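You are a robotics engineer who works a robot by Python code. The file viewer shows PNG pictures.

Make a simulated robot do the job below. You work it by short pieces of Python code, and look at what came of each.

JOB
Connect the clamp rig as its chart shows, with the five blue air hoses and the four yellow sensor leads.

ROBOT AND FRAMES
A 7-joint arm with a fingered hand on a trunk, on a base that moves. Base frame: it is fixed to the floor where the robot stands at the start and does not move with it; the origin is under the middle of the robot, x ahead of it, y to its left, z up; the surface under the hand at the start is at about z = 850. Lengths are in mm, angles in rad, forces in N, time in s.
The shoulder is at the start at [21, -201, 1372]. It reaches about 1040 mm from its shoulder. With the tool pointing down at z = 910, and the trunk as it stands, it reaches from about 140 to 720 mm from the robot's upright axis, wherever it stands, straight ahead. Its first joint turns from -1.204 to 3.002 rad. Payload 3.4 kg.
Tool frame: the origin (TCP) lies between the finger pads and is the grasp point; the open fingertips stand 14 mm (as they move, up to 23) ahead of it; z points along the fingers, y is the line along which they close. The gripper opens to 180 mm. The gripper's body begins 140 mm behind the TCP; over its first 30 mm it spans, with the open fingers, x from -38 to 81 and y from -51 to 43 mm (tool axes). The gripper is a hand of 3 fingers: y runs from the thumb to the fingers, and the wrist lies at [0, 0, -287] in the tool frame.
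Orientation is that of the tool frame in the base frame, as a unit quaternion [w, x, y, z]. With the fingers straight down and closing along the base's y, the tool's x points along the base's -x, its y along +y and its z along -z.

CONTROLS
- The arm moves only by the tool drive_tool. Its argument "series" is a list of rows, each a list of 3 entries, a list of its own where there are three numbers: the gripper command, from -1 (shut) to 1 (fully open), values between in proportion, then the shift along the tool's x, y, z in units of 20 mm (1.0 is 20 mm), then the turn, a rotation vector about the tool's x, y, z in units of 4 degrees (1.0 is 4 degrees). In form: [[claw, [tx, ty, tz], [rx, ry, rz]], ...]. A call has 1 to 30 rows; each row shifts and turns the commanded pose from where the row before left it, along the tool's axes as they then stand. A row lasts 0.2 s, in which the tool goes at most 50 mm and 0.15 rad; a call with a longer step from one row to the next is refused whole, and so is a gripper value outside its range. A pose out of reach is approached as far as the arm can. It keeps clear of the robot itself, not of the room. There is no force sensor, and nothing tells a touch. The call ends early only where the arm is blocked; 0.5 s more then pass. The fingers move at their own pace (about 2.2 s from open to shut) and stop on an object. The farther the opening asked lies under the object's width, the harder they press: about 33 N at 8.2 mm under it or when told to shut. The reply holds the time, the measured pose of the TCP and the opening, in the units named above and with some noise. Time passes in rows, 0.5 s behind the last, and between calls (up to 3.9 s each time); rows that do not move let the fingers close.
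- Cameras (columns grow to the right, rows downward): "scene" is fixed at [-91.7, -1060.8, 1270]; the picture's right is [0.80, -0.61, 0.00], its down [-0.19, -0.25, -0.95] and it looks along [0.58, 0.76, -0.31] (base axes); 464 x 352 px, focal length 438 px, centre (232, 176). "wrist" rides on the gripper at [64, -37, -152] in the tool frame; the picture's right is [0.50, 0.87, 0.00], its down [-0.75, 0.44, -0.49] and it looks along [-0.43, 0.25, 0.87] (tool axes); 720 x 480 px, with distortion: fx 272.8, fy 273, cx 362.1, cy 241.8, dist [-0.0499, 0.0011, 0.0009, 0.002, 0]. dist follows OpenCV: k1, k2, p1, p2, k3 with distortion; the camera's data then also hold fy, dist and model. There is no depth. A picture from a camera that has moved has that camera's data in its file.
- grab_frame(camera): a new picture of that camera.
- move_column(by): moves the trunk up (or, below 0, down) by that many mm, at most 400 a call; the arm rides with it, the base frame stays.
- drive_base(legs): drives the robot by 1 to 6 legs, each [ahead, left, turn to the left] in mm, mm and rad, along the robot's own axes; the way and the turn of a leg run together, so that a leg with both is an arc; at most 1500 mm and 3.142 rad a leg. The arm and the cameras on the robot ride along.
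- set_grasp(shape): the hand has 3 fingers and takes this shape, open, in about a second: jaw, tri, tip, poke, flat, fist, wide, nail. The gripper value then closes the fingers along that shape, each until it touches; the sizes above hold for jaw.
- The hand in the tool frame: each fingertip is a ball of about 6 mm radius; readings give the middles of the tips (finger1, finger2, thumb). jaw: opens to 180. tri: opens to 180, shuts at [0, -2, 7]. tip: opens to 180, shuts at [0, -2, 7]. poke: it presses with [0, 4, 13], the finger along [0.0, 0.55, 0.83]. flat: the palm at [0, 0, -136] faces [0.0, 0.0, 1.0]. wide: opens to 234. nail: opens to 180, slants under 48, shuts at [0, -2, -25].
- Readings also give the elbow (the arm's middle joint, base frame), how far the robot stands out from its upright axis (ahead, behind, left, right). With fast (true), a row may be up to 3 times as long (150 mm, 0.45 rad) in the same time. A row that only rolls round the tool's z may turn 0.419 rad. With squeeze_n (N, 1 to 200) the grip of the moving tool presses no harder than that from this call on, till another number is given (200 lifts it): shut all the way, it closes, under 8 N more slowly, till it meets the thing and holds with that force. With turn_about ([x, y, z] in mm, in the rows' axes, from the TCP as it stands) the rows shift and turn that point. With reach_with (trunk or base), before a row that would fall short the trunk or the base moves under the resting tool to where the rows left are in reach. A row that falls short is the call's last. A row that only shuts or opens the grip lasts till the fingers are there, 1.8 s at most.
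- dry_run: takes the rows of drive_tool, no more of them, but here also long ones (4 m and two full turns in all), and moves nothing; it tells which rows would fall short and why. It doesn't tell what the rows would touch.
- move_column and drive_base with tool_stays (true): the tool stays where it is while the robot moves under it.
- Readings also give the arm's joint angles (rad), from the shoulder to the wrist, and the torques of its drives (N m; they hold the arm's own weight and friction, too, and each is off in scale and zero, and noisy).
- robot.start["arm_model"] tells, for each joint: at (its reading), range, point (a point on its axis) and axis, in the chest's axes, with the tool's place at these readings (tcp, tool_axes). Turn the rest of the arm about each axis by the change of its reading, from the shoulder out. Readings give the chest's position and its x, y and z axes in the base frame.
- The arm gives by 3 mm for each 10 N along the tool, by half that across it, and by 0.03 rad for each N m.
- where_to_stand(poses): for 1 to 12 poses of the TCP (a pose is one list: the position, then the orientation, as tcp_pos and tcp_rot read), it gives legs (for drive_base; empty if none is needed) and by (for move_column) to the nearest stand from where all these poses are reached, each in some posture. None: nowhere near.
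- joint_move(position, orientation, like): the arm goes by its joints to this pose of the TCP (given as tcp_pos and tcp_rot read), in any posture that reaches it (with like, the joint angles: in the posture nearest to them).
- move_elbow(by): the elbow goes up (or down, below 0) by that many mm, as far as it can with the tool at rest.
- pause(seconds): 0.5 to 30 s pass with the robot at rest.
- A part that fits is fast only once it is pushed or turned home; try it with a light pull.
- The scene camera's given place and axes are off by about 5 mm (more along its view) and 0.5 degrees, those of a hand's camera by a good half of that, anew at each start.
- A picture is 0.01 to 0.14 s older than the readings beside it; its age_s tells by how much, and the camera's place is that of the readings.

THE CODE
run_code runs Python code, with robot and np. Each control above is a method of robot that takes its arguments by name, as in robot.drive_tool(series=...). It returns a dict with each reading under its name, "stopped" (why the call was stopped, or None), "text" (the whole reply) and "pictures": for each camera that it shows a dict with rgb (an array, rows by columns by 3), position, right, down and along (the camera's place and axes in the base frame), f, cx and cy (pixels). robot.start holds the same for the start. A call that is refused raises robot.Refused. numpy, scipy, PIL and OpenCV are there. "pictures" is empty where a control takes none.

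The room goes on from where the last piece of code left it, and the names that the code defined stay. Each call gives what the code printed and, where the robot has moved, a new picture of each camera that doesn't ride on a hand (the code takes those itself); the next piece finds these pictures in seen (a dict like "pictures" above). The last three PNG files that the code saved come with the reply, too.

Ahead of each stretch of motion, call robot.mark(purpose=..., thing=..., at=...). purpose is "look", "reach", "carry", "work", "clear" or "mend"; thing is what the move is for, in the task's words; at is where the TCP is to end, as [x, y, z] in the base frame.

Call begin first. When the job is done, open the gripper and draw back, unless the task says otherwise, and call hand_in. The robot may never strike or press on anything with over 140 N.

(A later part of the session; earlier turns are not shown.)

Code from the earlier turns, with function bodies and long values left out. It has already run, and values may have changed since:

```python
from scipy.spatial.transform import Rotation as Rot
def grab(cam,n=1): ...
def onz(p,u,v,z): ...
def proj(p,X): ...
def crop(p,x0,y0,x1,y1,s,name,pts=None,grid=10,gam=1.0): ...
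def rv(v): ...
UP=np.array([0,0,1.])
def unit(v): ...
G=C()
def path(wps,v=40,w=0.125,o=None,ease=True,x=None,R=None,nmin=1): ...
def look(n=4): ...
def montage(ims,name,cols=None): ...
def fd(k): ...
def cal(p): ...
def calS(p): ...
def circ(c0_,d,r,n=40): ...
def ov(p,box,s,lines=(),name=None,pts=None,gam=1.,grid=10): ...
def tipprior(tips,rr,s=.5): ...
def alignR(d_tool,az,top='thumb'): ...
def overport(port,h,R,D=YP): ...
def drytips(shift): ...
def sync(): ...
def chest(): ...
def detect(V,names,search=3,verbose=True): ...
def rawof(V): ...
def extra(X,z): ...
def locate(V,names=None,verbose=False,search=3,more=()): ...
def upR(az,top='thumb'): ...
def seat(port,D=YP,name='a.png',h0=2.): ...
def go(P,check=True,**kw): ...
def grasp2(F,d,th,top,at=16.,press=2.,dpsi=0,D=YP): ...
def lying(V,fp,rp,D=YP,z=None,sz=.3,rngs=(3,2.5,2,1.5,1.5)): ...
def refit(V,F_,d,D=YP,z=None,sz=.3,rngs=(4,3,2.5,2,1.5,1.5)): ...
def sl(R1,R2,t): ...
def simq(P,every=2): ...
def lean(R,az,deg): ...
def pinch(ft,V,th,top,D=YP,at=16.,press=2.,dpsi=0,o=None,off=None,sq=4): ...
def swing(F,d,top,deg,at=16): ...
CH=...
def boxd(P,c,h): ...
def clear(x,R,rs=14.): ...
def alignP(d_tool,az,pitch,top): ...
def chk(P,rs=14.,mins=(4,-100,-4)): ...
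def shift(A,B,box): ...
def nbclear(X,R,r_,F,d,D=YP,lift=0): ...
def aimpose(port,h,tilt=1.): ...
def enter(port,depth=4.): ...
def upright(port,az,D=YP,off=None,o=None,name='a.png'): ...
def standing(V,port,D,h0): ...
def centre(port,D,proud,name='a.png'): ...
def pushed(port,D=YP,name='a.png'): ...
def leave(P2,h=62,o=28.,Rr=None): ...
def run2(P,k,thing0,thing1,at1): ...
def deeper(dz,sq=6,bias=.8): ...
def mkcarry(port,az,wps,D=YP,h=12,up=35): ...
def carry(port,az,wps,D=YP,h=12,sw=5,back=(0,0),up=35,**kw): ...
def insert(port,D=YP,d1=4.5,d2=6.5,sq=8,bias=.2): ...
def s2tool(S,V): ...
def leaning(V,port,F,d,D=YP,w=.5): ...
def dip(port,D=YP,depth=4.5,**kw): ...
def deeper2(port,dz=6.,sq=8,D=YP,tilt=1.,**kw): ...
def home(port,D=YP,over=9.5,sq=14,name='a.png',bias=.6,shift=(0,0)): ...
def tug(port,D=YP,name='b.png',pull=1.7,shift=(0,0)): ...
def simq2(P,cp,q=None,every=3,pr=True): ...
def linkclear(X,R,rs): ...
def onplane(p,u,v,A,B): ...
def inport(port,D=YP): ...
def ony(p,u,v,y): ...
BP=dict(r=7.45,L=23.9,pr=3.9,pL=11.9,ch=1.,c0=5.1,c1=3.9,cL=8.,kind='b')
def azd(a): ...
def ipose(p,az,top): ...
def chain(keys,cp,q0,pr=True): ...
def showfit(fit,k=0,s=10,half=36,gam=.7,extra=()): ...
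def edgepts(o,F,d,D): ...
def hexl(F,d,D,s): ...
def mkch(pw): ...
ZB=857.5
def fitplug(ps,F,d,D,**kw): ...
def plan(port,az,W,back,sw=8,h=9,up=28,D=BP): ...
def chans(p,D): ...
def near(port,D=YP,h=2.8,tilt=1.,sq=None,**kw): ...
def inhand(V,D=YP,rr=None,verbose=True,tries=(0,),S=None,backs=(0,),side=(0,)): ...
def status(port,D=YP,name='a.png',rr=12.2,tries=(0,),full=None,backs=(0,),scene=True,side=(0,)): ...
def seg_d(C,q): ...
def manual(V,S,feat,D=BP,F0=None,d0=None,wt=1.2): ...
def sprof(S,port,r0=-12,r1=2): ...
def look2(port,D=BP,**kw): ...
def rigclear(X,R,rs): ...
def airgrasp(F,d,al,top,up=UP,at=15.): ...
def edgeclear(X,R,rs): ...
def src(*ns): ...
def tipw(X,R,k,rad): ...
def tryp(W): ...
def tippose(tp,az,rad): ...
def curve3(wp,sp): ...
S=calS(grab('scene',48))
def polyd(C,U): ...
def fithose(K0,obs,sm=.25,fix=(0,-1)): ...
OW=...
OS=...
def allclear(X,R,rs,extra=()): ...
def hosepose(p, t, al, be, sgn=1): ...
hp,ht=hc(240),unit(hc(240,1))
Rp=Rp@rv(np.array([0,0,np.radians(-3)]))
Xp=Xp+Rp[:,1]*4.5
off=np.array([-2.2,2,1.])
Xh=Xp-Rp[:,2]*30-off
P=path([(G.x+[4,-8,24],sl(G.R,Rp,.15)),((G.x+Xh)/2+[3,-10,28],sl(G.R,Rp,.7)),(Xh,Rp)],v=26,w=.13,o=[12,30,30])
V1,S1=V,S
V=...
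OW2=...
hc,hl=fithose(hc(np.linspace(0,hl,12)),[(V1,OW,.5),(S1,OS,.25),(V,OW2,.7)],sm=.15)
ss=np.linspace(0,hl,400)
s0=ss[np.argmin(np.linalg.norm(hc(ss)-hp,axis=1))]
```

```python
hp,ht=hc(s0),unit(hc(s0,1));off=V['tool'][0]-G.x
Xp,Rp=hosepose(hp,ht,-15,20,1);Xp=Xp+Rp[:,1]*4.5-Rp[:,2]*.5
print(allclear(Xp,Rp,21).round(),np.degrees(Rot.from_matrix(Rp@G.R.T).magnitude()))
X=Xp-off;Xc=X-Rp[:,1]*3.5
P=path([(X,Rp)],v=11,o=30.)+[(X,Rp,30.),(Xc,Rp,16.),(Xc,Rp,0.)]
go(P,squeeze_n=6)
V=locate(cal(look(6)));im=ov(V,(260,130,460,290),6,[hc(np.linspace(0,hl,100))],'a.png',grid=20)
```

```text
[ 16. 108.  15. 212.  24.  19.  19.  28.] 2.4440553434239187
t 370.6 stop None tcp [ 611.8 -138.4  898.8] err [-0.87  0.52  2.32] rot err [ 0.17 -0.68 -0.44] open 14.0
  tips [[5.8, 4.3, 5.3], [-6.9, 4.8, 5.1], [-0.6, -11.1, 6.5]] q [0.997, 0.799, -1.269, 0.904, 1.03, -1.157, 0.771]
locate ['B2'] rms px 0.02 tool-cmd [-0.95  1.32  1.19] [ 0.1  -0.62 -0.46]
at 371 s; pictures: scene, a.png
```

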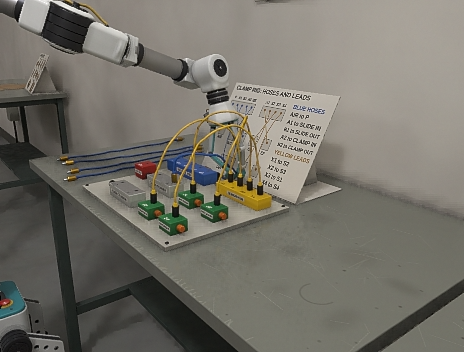

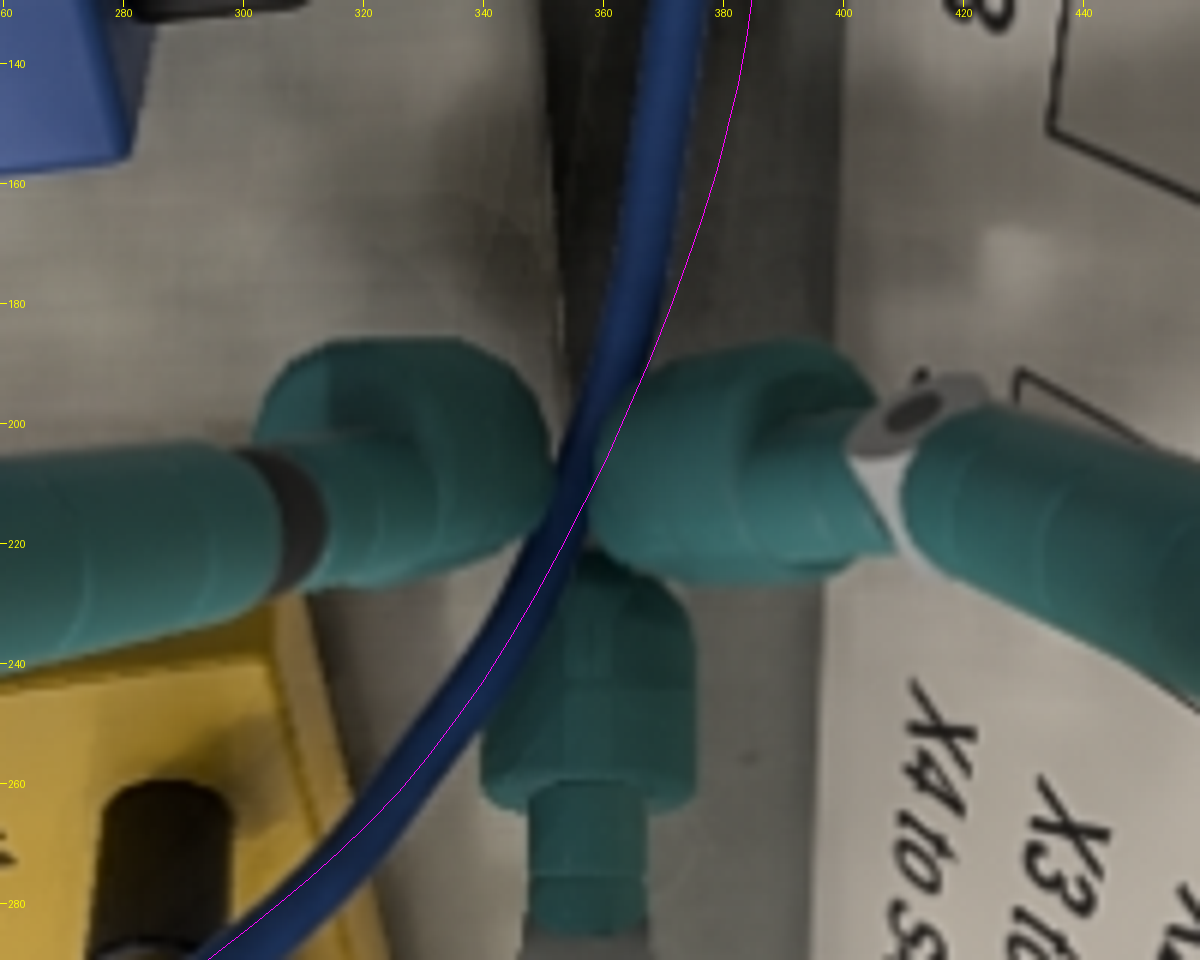

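```python
R0=G.R.copy();yaw=lambda a:rv(UP*np.radians(a))@R0
W=[((614,-122,917),yaw(5)),((617,-65,921),yaw(20)),((614,-5,922),yaw(28)),((606,34,923),yaw(28))]
P=path([(np.array(a,float),b) for a,b in W],v=15,w=.1,o=0.)
print(np.array([allclear(x+off,R_,9) for x,R_,o in P]).round().min(0))
if chk(P,9):
    robot.mark(purpose='mend',thing='first blue air hose: feed its plug out of the gap',at=P[-1][0].tolist())
    go(P)
    V=locate(cal(look(6)));crop(V,0,0,720,480,2,'a.png',grid=50)
    S=calS(grab('scene',24));crop(S,130,110,240,190,12,'b.png',grid=10)
```

```text
[ 29. 114.  15. 210.  19.  20.  28.  29.]
rows 14 min clearance chart/rig/table [26.78 -8.52 37.98] [0 0 0]
every row is in reach
t 374.9 stop None tcp [603.5  34.1 924.4] err [-2.5  0.1  1.4] rot err [ 0.37 -0.47 -0.28] open 13.4
  tips [[4.9, 5.2, 5.6], [-7.0, 4.7, 5.2], [-0.6, -11.1, 6.5]] q [0.949, 0.902, -1.304, 1.492, 0.913, -1.243, 0.756]
locate ['CO', 'B2', 'A1', 'P'] rms px 0.07 tool-cmd [-1.31  2.22  2.26] [ 0.17 -0.47 -0.5 ]
at 375 s; pictures: scene, a.png, b.png
```

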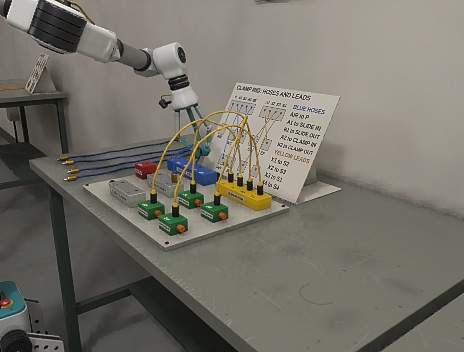

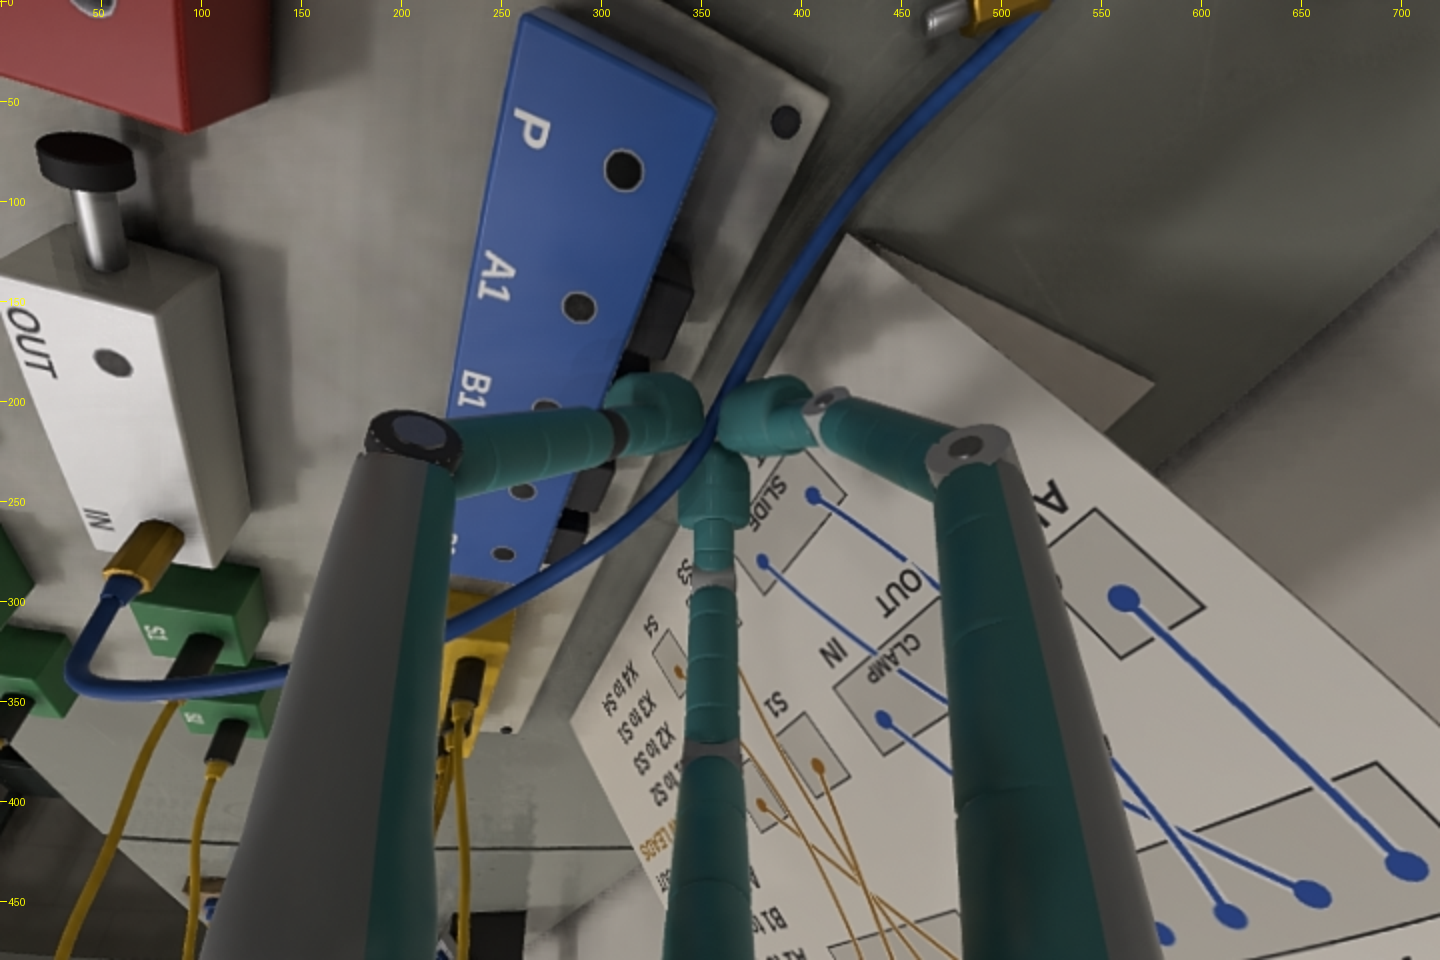

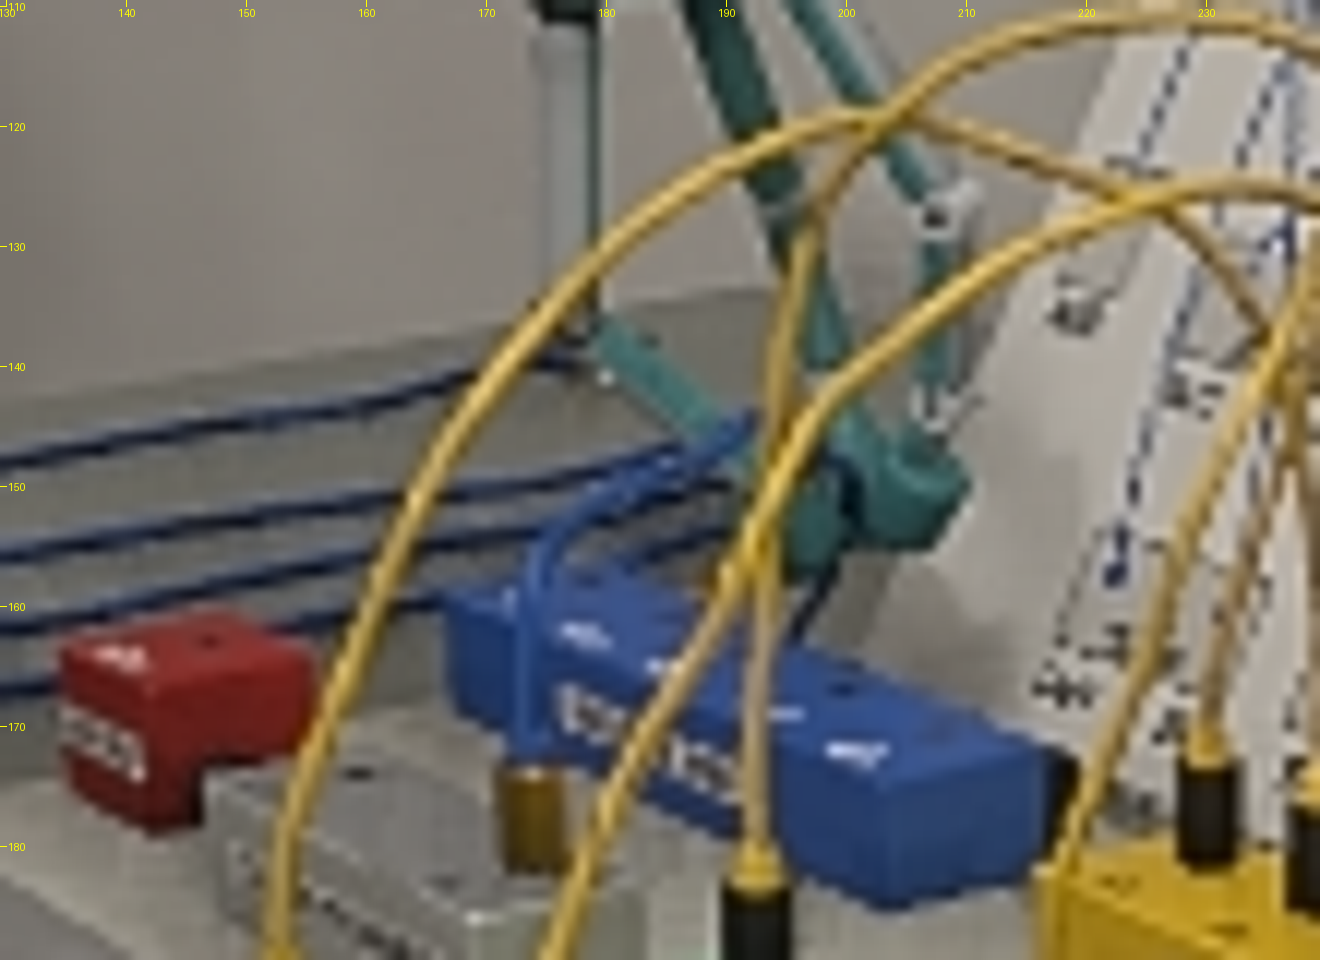

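```python
montage([crop(V,420,0,560,70,9,None,grid=10,gam=.7)],'a.png')
print([onz(V,*u,ZB).round() for u in[(464,11),(484,5),(510,-5)]],[onz(V,*u,860).round() for u in[(520,8),(480,42),(440,82),(410,120)]])
S=calS(grab('scene',48));crop(S,175,140,215,170,30,'b.png',grid=5,gam=.8)
```

```text
[array([625., 155., 858.]), array([634., 163., 858.]), array([645., 174., 858.])] [array([654., 172., 860.]), array([644., 147., 860.]), array([635., 118., 860.]), array([630.,  88., 860.])]
at 375 s; pictures: a.png, b.png
```

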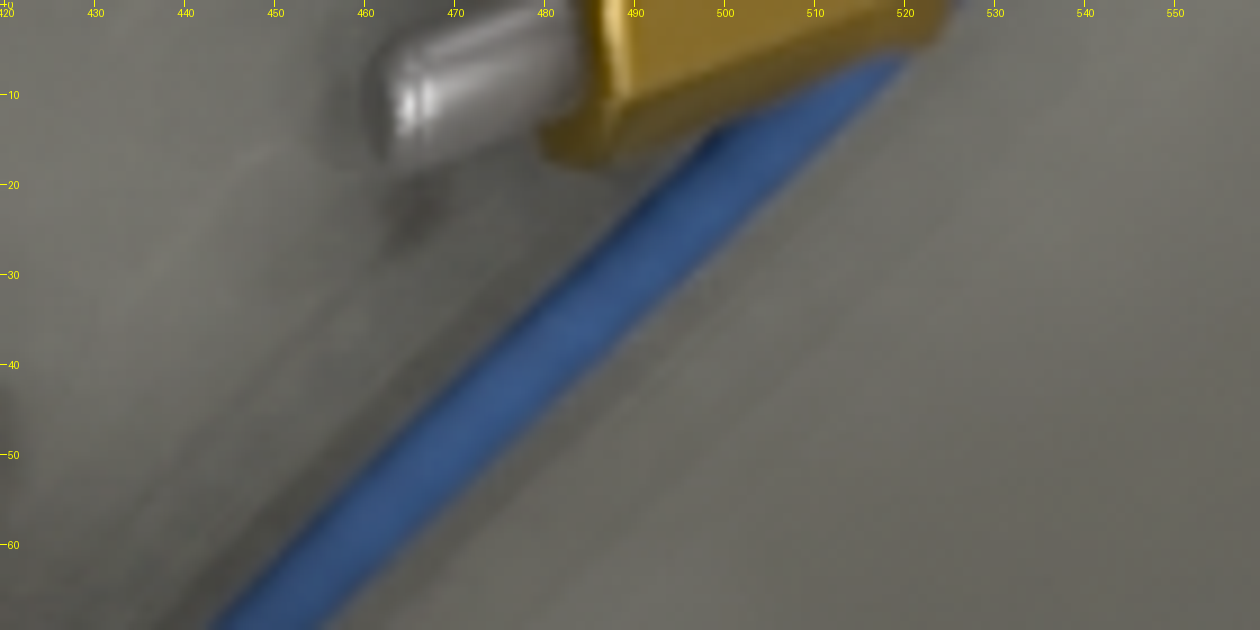

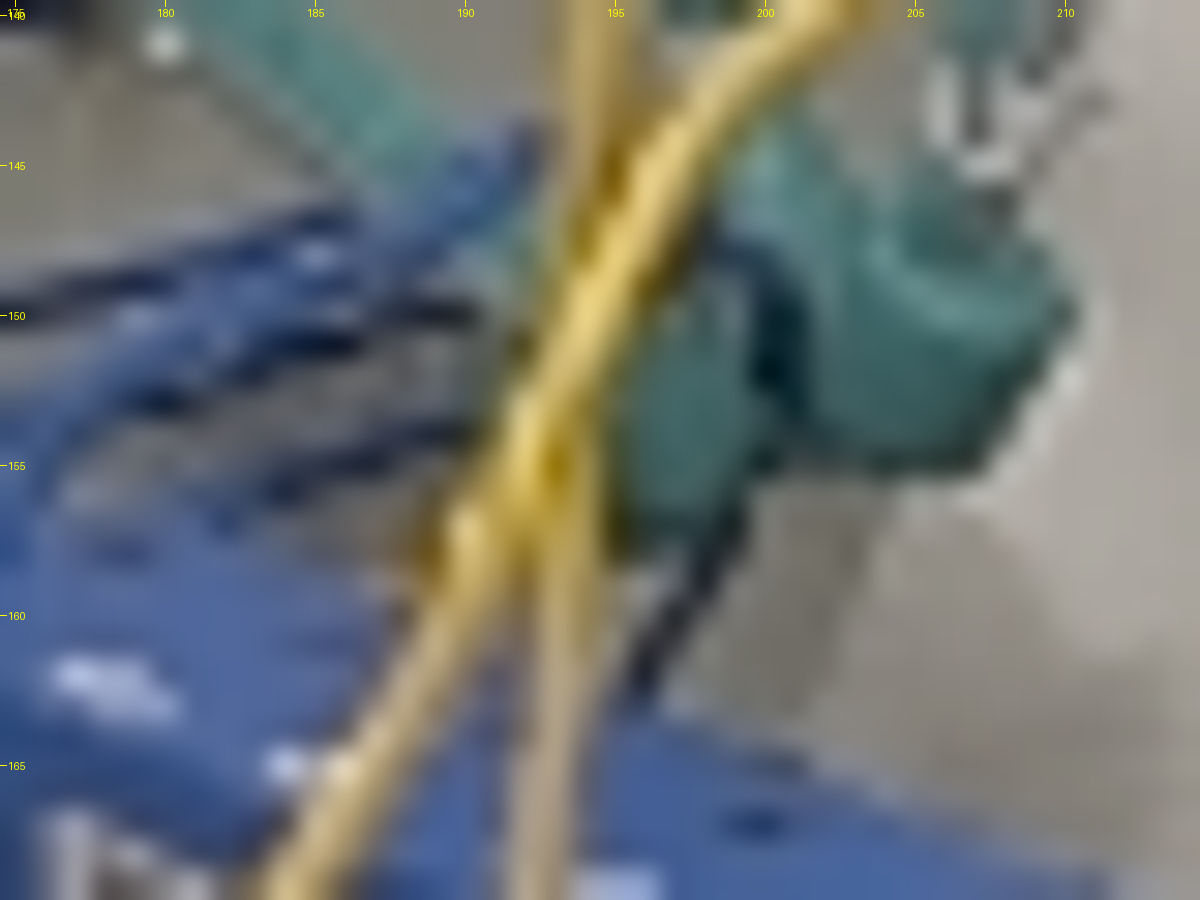

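```python
V=locate(cal(look(12)))
for z in(857.5,863,870,880):
    F_=onz(V,484,4.5,z);t_=onz(V,464,11.5,z);d_=unit(t_-F_);print(z,F_.round(1),np.linalg.norm(t_-F_).round(1),np.degrees(np.arctan2(d_[1],d_[0])).round(),proj(S,F_).round(1))
F_=onz(V,484,4.5,860);d_=unit(onz(V,464,11.5,860)-F_)
ftg=fitplug([V],F_,d_,BP,prior=lambda F,d:[(F[2]-860)/8,d[2]/.3],rngs=(4,3,2.5,2,1.5));print(ftg['F'],ftg['d'],ftg['sd'],ftg['n'],ftg['rms'])
im=ov(V,(440,0,540,50),12,[hexl(ftg['F'],ftg['d'],BP,0),circ(ftg['F']+ftg['d']*11,ftg['d'],3.97),hexl(ftg['F'],ftg['d'],BP,-23.7)],'a.png',gam=.7)
print(V['position'])
```

```text
locate ['CO', 'B2', 'A1', 'P'] rms px 0.07 tool-cmd [-1.31  2.22  2.27] [ 0.18 -0.47 -0.5 ]
857.5 [633.8 163.4 857.5] 12.0 -136.0 [[187.8 160.8]]
863 [631.3 162.3 863. ] 11.7 -136.0 [[187.3 159.4]]
870 [628.1 161.  870. ] 11.3 -136.0 [[186.6 157.7]]
880 [623.5 159.1 880. ] 10.6 -136.0 [[185.6 155.1]]
[644.81 167.51 833.31] [-0.67 -0.73 -0.15] [0.78 0.37 1.56 0.01 0.03] [62] 0.4504035340947997
[ 544.71  126.97 1051.34]
at 375 s; pictures: a.png
```

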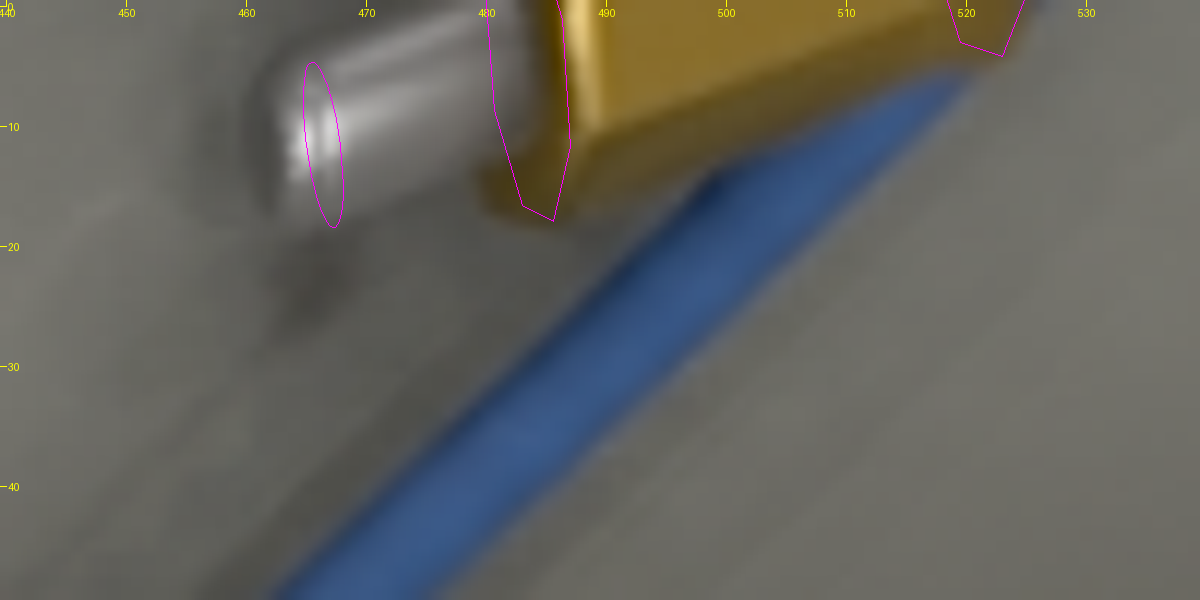

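```python
Fp=np.array([633.8,163.4,ZB]);dp_=azd(224);mid=Fp-dp_*11.85
Rt=upR(314,'thumb');Xt=mid+UP*(7+5)-Rt[:,1]*(-5.)
Xh=Xt+UP*35
R0=G.R.copy();X0=G.x.copy()
P=[(X0,R0,30.),(X0-R0[:,2]*4,R0,30.)]
P+=path([(X0+[-3,8,35],R0),((610,105,965),sl(R0,Rt,.45)),(Xh+[-5,-8,30],sl(R0,Rt,.9)),(Xh,Rt)],v=25,w=.143,o=[30,36,42,42],x=P[-1][0])
P=[(x,R_,max(o,30.)) for x,R_,o in P]
print(np.array([allclear(x+off,R_,6+o/2) for x,R_,o in P]).round().min(0),allclear(Xt,Rt,27).round())
if chk(P,27):
    robot.mark(purpose='mend',thing='first blue air hose: turn its loose plug round',at=Xt.tolist())
    go(P,squeeze_n=5)
    V=locate(cal(look(6)));crop(V,0,0,720,480,2,'a.png',grid=50)
```

```text
[ 36. 109.  11. 204.  17. 162.  45. 168.] [ 27. 199.  43. 280.  90. 273.  33. 263.]
rows 22 min clearance chart/rig/table [32.74  6.76 40.6 ] [21  0 21]
every row is in reach
t 380.4 stop None tcp [637.8 176.7 906.6] err [-1.05  1.47  2.1 ] rot err [ 0.   -0.62 -0.21] open 41.3
  tips [[23.4, 13.7, 6.5], [-22.6, 13.4, 8.6], [-0.5, -28.4, 6.9]] q [1.182, 0.583, -1.524, 1.136, 1.333, -1.276, -1.745]
locate [] rms px 0.00 tool-cmd [-1.49  0.64  2.46] [ 0.11 -0.61 -0.24]
at 380 s; pictures: scene, a.png
```

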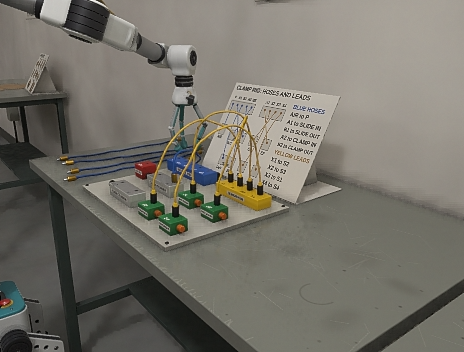

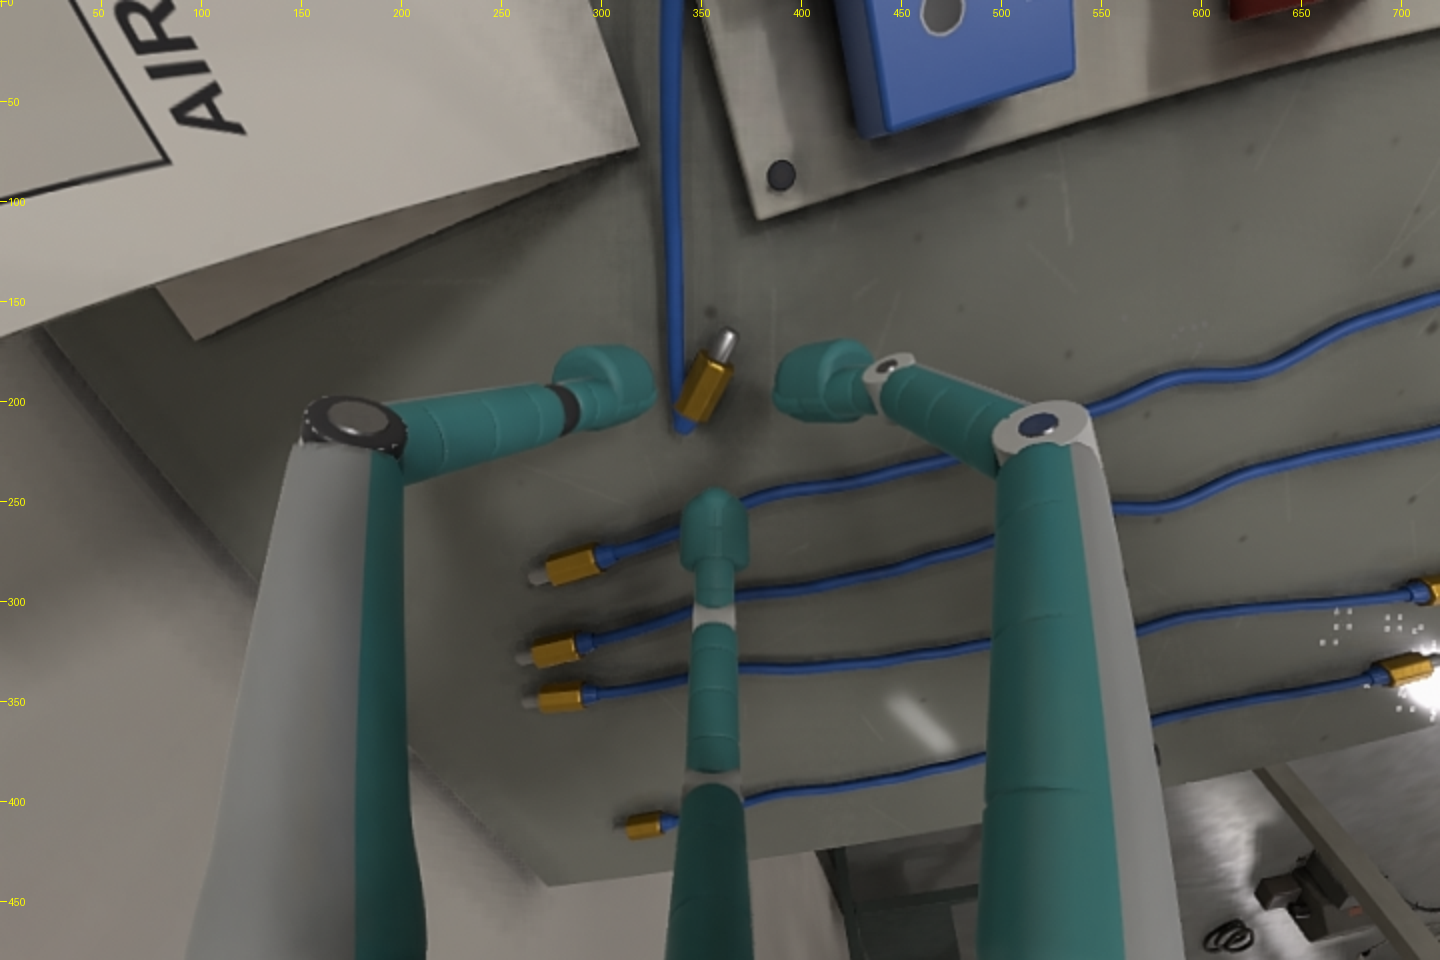

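```python
ft=lying(V,(358,178),(345,206),BP,ZB)
showfit(ft,s=10,half=40).save('a.png')
for u in[(335,100),(337,150),(339,180),(340,195)]:
    q=onz(V,*u,853.3);print(q.round(1),((q-ft['F'])@np.array([ft['d'],np.cross(UP,ft['d'])]).T).round(1))
for nm,a,b in[('f2',(274,286),(298,279)),('f3',(266,328),(288,323)),('f4',(269,350),(291,347)),('f5',(313,413),(330,411))]:
    print(nm,end=' ');lying(V,a,b,BP,ZB)
```

```text
F [634.01 164.66 857.55] az -131.4 dz -0.00 sd [0.09 0.13 0.3  0.01 0.01] rms 0.36 [76]
[634.2 109.3 853.3] [41.4 36.7]
[643.2 141.  853.3] [11.7 22.5]
[648.8 162.7 853.3] [-8.3 12.4]
[651.8 174.4 853.3] [-19.    6.9]
f2 F [735.81 240.65 857.51] az 3.9 dz 0.00 sd [0.23 0.22 0.29 0.01 0.01] rms 0.18 [95]
f3 F [767.04 288.6  857.45] az 2.0 dz 0.00 sd [0.3  0.3  0.3  0.01 0.01] rms 0.23 [87]
f4 F [780.47 322.04 857.51] az -5.9 dz 0.00 sd [0.32 0.36 0.29 0.02 0.01] rms 0.17 [86]
f5 F [782.89 460.34 857.42] az 2.5 dz -0.00 sd [0.37 0.62 0.31 0.02 0.01] rms 0.18 [80]
at 380 s; pictures: a.png
```

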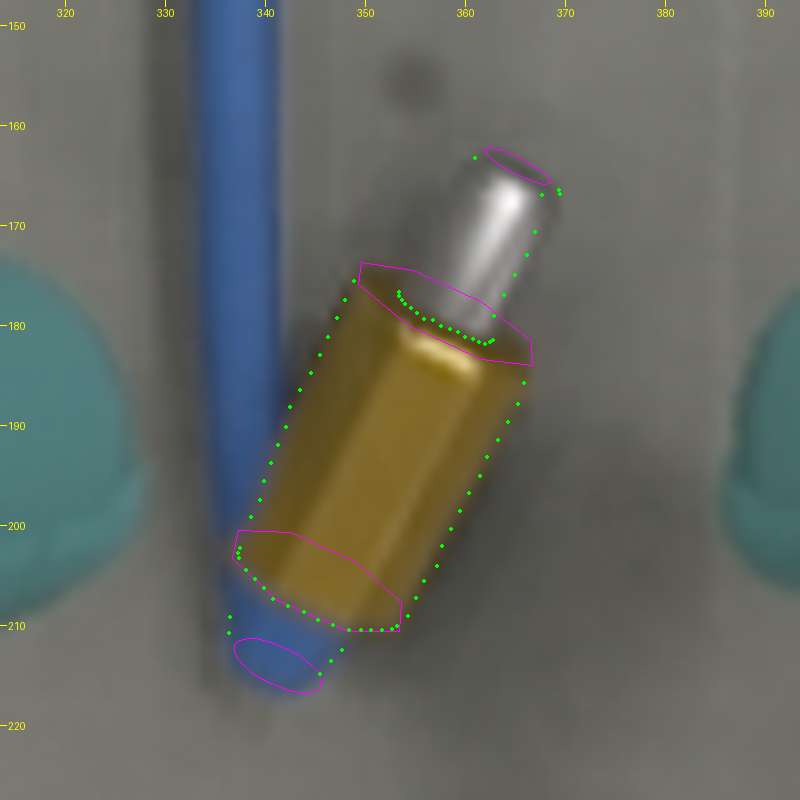

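```python
off=V['tool'][0]-G.x;mid=ft['F']-ft['d']*11.85
Rt=upR(318.6,'thumb');Xt=mid+UP*(7+3.8)+Rt[:,1]*4.5;print(allclear(Xt,Rt,27).round(),((np.array([fd(k)*27+[0,0,7] for k in('f1','f2','thumb')])@Rt.T+Xt-mid)@np.array([ft['d'],np.cross(UP,ft['d']),UP]).T).round(1))
P=path([(Xt-off+UP*12,Rt),(Xt-off,Rt)],v=13,o=42.)+[(Xt-off,Rt,42.),(Xt-off,Rt,0.)]
go(P,squeeze_n=5)
V=locate(cal(look(6)));crop(V,280,140,440,280,6,'a.png',grid=20);print(V['tool'][0]-Xt)
```

```text
[ 32. 196.  40. 278.  87. 273.  31. 264.] [[ 23.4 -18.    3.8]
 [-23.4 -18.    3.8]
 [ -0.   22.5   3.8]]
t 386.8 stop None tcp [639.7 176.8 867.9] err [-0.27  0.92  1.98] rot err [ 0.08 -0.46 -0.19] open 21.1
  tips [[15.3, 9.7, 7.3], [-16.4, 10.0, 7.1], [0.0, -15.7, 7.0]] q [1.145, 0.518, -1.55, 1.009, 1.346, -1.206, -1.881]
locate [] rms px 0.00 tool-cmd [-0.74  1.48  1.92] [ 0.24 -0.49 -0.21]
[ 0.76  0.85 -0.54]
at 390 s; pictures: scene, a.png
```

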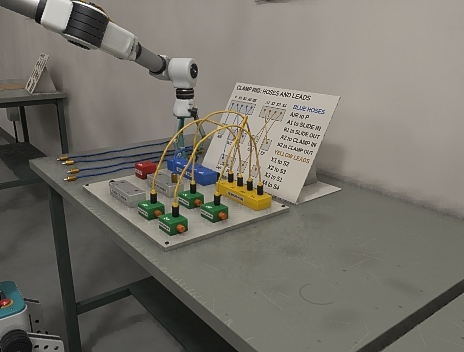

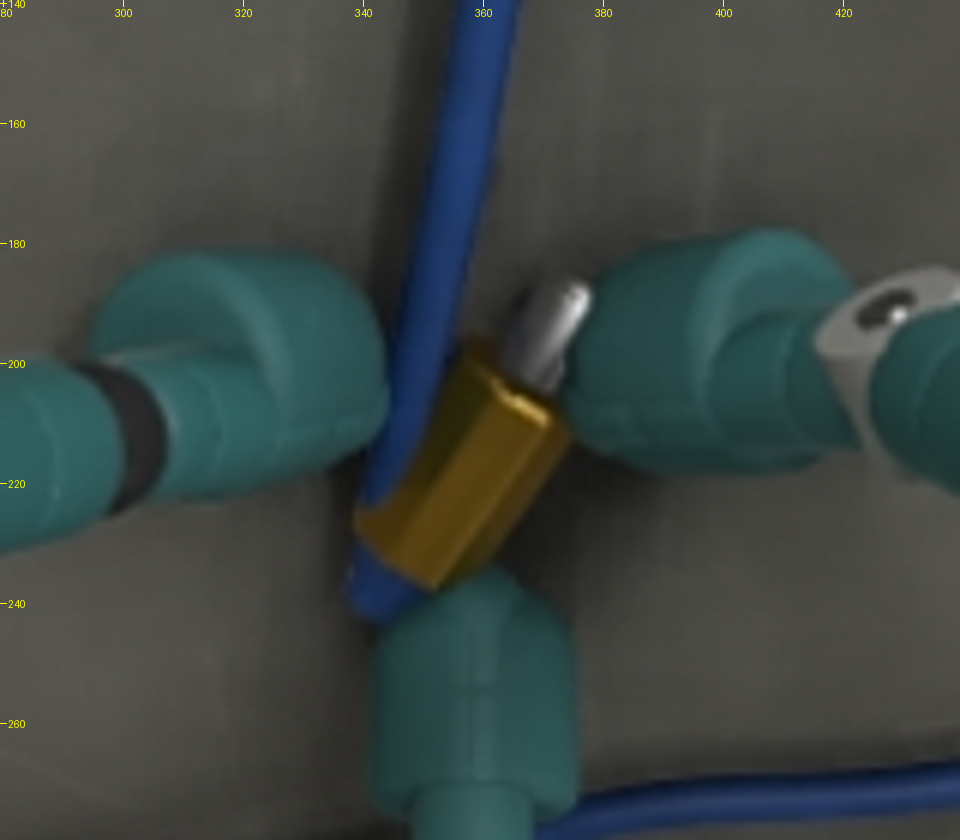

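```python
x,R=V['tool'];ft=lying(V,(366,205),(346,232),BP,ZB,sz=.5)
T=np.array(V['tips'])@R.T+x;vd=unit(T[2]-V['position'])
ov(V,(310,170,400,260),10,[circ(t,vd,6.4) for t in T]+[hexl(ft['F'],ft['d'],BP,0),hexl(ft['F'],ft['d'],BP,-23.7)],'a.png',gam=.7)
B=np.array([ft['d'],np.cross(UP,ft['d']),UP]).T;print(((T-ft['F'])@B).round(1))
for z in(853.3,857.5,861):print(z,[((onz(V,*u,z)-ft['F'])@B).round(1).tolist() for u in[(357,160),(352,185),(348,205),(344,218)]])
```

```text
F [630.85 170.57 857.67] az -133.1 dz -0.01 sd [0.09 0.24 0.49 0.01 0.01] rms 0.33 [49]
[[  4.8  -7.8   2.7]
 [-26.9  -8.9   3.2]
 [-11.2  17.2   3.2]]
853.3 [[18.2, 19.1, -4.4], [3.4, 13.7, -4.4], [-9.5, 9.1, -4.4], [-18.8, 6.7, -4.4]]
857.5 [[19.1, 19.5, -0.2], [4.6, 14.3, -0.2], [-7.9, 9.8, -0.2], [-17.1, 7.4, -0.2]]
861 [[19.7, 19.9, 3.3], [5.6, 14.8, 3.3], [-6.6, 10.4, 3.3], [-15.6, 8.1, 3.3]]
at 390 s; pictures: a.png
```

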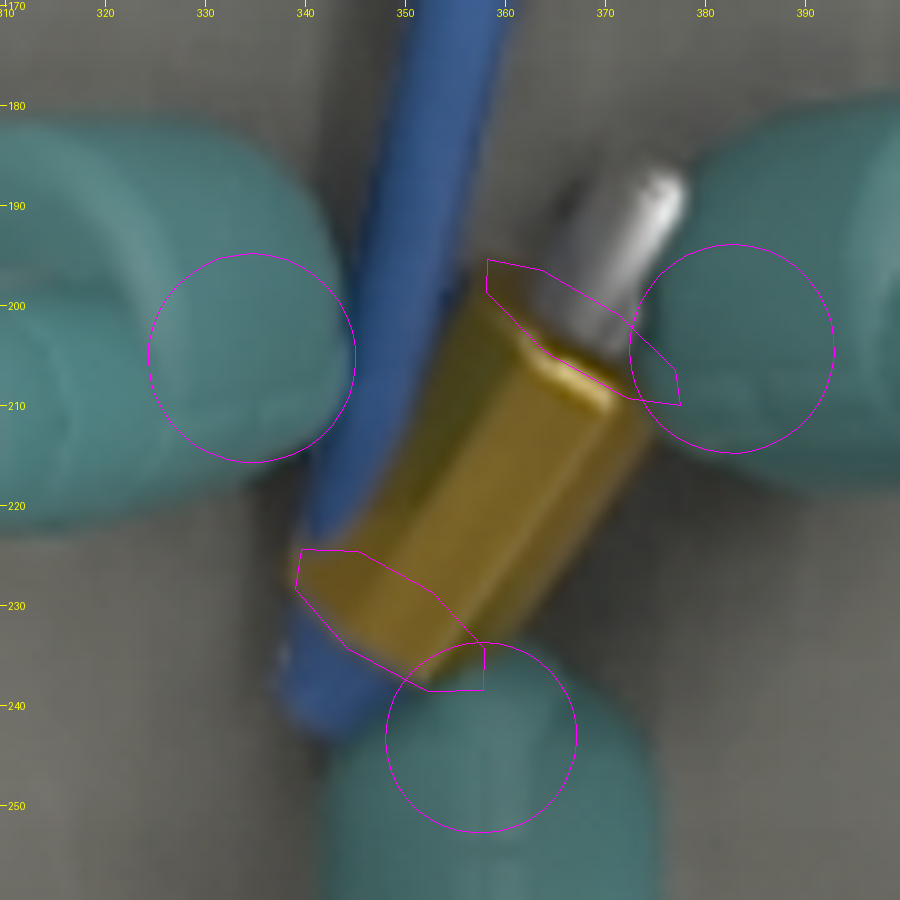

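```python
off=V['tool'][0]-G.x;off[2]=2.;F0=ft['F'].copy();d0=unit(ft['d']*[1,1,0]);l0=np.cross(UP,d0);az0=np.degrees(np.arctan2(l0[1],l0[0]));rad=25.2
def thumbpose(s,l,z,yaw_):
    R=upR(az0+yaw_,'thumb');t=F0+d0*s+l0*l;t[2]=z;return t-R@(fd('thumb')*rad+[0,0,7.])-off,R,38.
P=[(G.x,G.R,38.),(G.x+UP*6,G.R,38.)]+[thumbpose(*a) for a in[(-4,22,875,0),(9,14,876,0),(15,11.5,870,0),(15,11,862,0),(14,10.5,859.8,0),(11,8,859.8,-6),(8,4,859.8,-14),(6,-1,859.8,-22),(4,-5,859.8,-30),(1.5,-8.5,859.8,-38),(-.5,-10.5,859.8,-45)]]
print(np.array([allclear(x+off,R_,25.2) for x,R_,o in P]).round().min(0))
if chk(P,25):
    go(P)
    V=locate(cal(look(6)));crop(V,260,120,460,300,5,'a.png',grid=20)
```

```text
[ 33. 176.  35. 253.  80. 265.  26. 252.]
rows 13 min clearance chart/rig/table [31.45 46.92  0.9 ] [ 2 10  6]
every row is in reach
t 396.8 stop None tcp [623.  202.3 866.6] err [-0.41  0.49  1.8 ] rot err [-0.1  -0.69 -0.09] open 38.5
  tips [[22.5, 12.9, 7.5], [-22.0, 13.0, 7.6], [0.2, -25.5, 7.4]] q [1.096, 0.543, -1.487, 1.134, 1.251, -1.246, -0.969]
locate [] rms px 0.00 tool-cmd [0.75 0.28 2.95] [-0.07 -0.72 -0.04]
at 397 s; pictures: scene, a.png
```

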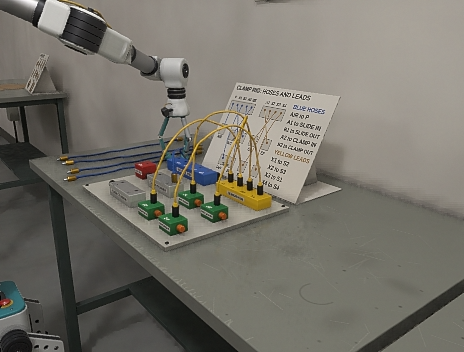

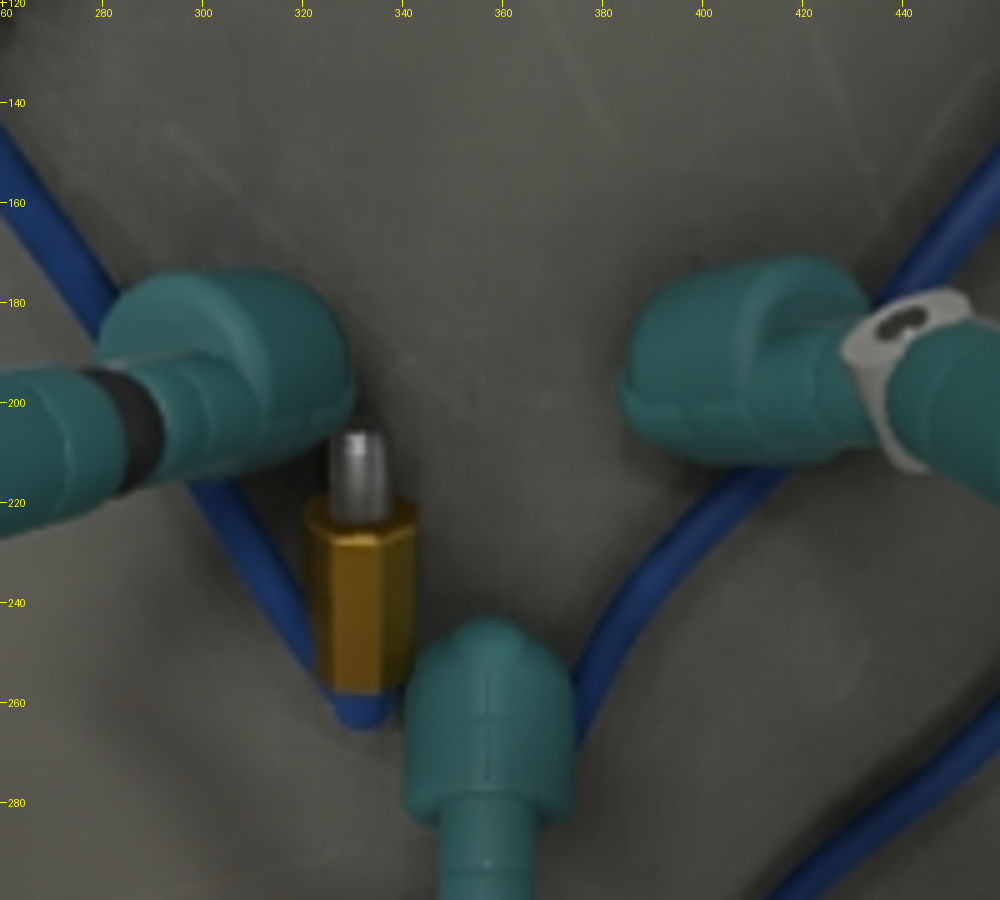

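```python
x,R=V['tool'];ft=lying(V,(332,222),(332,254),BP,ZB,sz=.4);B=np.array([ft['d'],np.cross(UP,ft['d']),UP]).T
T=np.array(V['tips'])@R.T+x;print(T.round(1),((T-ft['F'])@B).round(1))
for z in(853.3,857.5):print(z,[(onz(V,*u,z).round().tolist(),((onz(V,*u,z)-ft['F'])@B).round(1).tolist()) for u in[(262,152),(278,180),(301,218),(312,235),(322,250)]])
print('h2',[onz(V,*u,853.3).round().tolist() for u in[(455,160),(440,180),(410,215),(385,240),(375,262)]])
crop(V,0,0,720,480,2,'a.png',grid=50)
```

```text
F [637.53 190.77 857.32] az -149.7 dz 0.02 sd [0.24 0.1  0.43 0.01 0.01] rms 0.40 [73]
[[601.4 214.2 859.9]
 [645.8 215.8 860.4]
 [624.9 176.6 860.4]] [[ 19.4 -38.5   2.6]
 [-19.7 -17.4   3.1]
 [ 18.1   5.9   3.1]]
853.3 [([621.0, 134.0, 853.0], [42.8, 40.7, -4.0]), ([632.0, 149.0, 853.0], [26.0, 33.1, -4.0]), ([648.0, 173.0, 853.0], [0.3, 20.7, -4.0]), ([655.0, 185.0, 853.0], [-12.4, 14.1, -4.0]), ([662.0, 196.0, 853.0], [-24.3, 7.7, -4.0])]
857.5 [([620.0, 135.0, 858.0], [43.8, 39.2, 0.2]), ([630.0, 150.0, 858.0], [27.4, 31.8, 0.2]), ([645.0, 173.0, 858.0], [2.4, 19.7, 0.2]), ([653.0, 184.0, 858.0], [-10.0, 13.3, 0.2]), ([660.0, 196.0, 858.0], [-21.6, 7.1, 0.2])]
h2 [[564.0, 234.0, 853.0], [578.0, 234.0, 853.0], [607.0, 233.0, 853.0], [632.0, 229.0, 853.0], [651.0, 234.0, 853.0]]
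at 397 s; pictures: a.png
```

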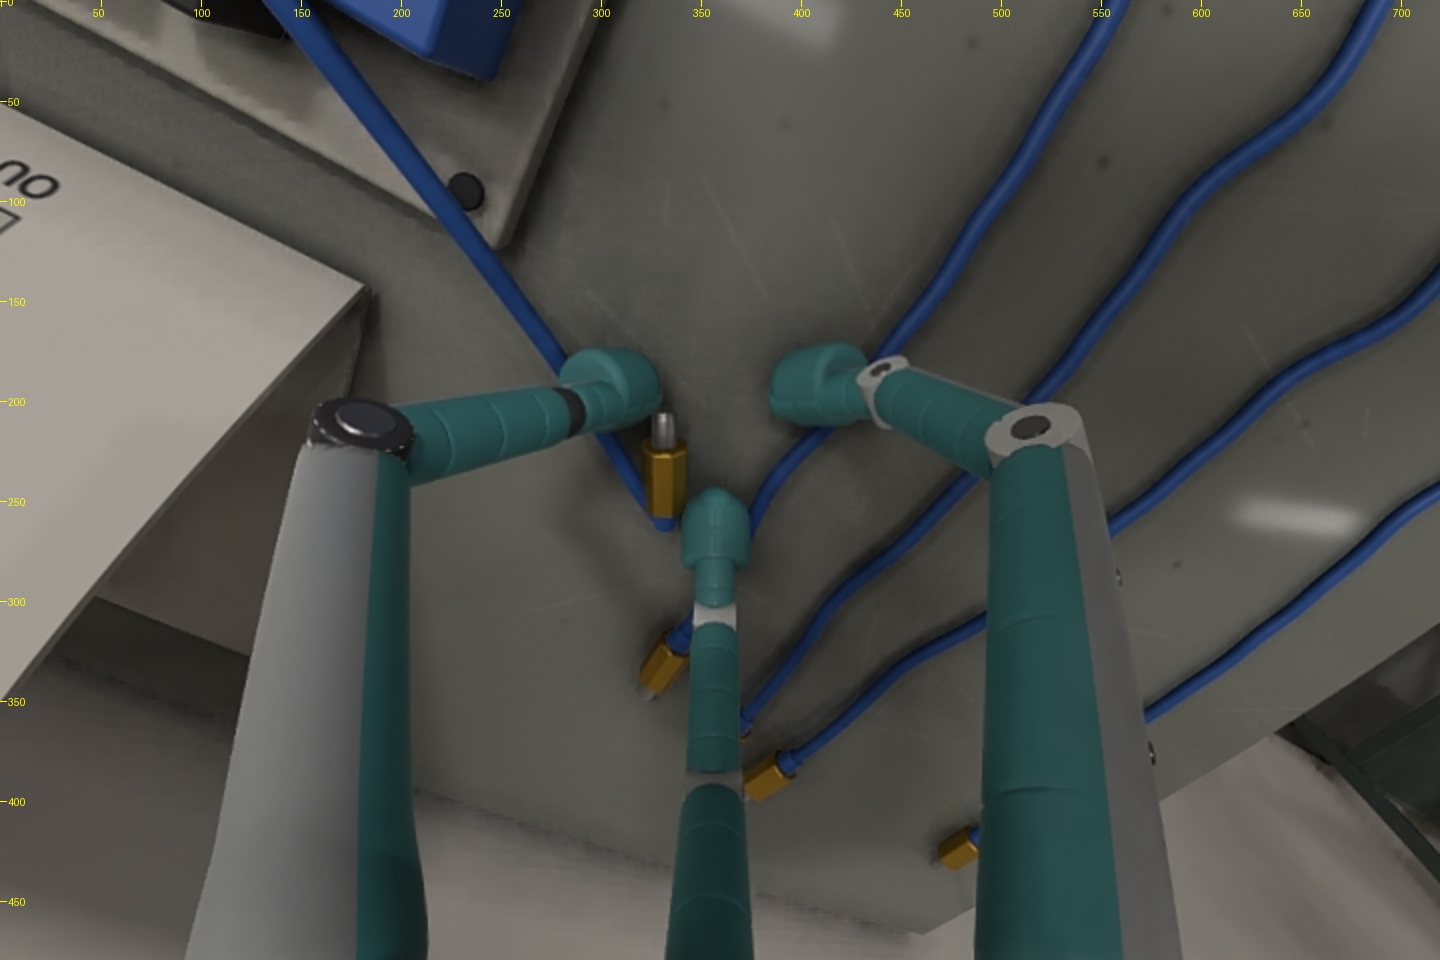

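```python
off=V['tool'][0]-G.x;off[2]=2.3;F0=ft['F'].copy();d0=unit(ft['d']*[1,1,0]);l0=np.cross(UP,d0);az0=np.degrees(np.arctan2(l0[1],l0[0]))
def thumbpose(s,l,z,yaw_,o):
    R=upR(az0+yaw_,'thumb');t=F0+d0*s+l0*l;t[2]=z;return t-R@(fd('thumb')*(6.2+o/2)+[0,0,7.])-off,R,o
P=[thumbpose(*a) for a in[(17.5,9,859.8,-24,38.),(14.5,12,859.8,-18,38.),(9,13.5,859.8,-12,38.),(3,15,859.8,-7,34.),(-3,15,859.8,-3,30.),(-7,14.5,859.8,-2,30.)]]
P+=[P[-1],(P[-1][0]-l0*1.5,P[-1][1],0.)]
if chk(P,25):
    go(P,squeeze_n=7)
    V=locate(cal(look(6)));crop(V,260,120,460,300,5,'a.png',grid=20)
```

```text
rows 8 min clearance chart/rig/table [42.97 48.01  0.6 ] [4 0 0]
every row is in reach
t 399.0 stop None tcp [638.3 201.4 865.9] err [-1.03 -0.07  1.4 ] rot err [ 0.39 -0.61  0.03] open 12.0
  tips [[10.1, 4.6, 7.4], [-12.5, 8.1, 7.9], [0.4, -13.6, 7.8]] q [1.129, 0.496, -1.525, 1.03, 1.309, -1.22, -1.487]
locate [] rms px 0.00 tool-cmd [-0.54 -1.21  3.  ] [ 0.25 -0.63 -0.04]
at 399 s; pictures: scene, a.png
```

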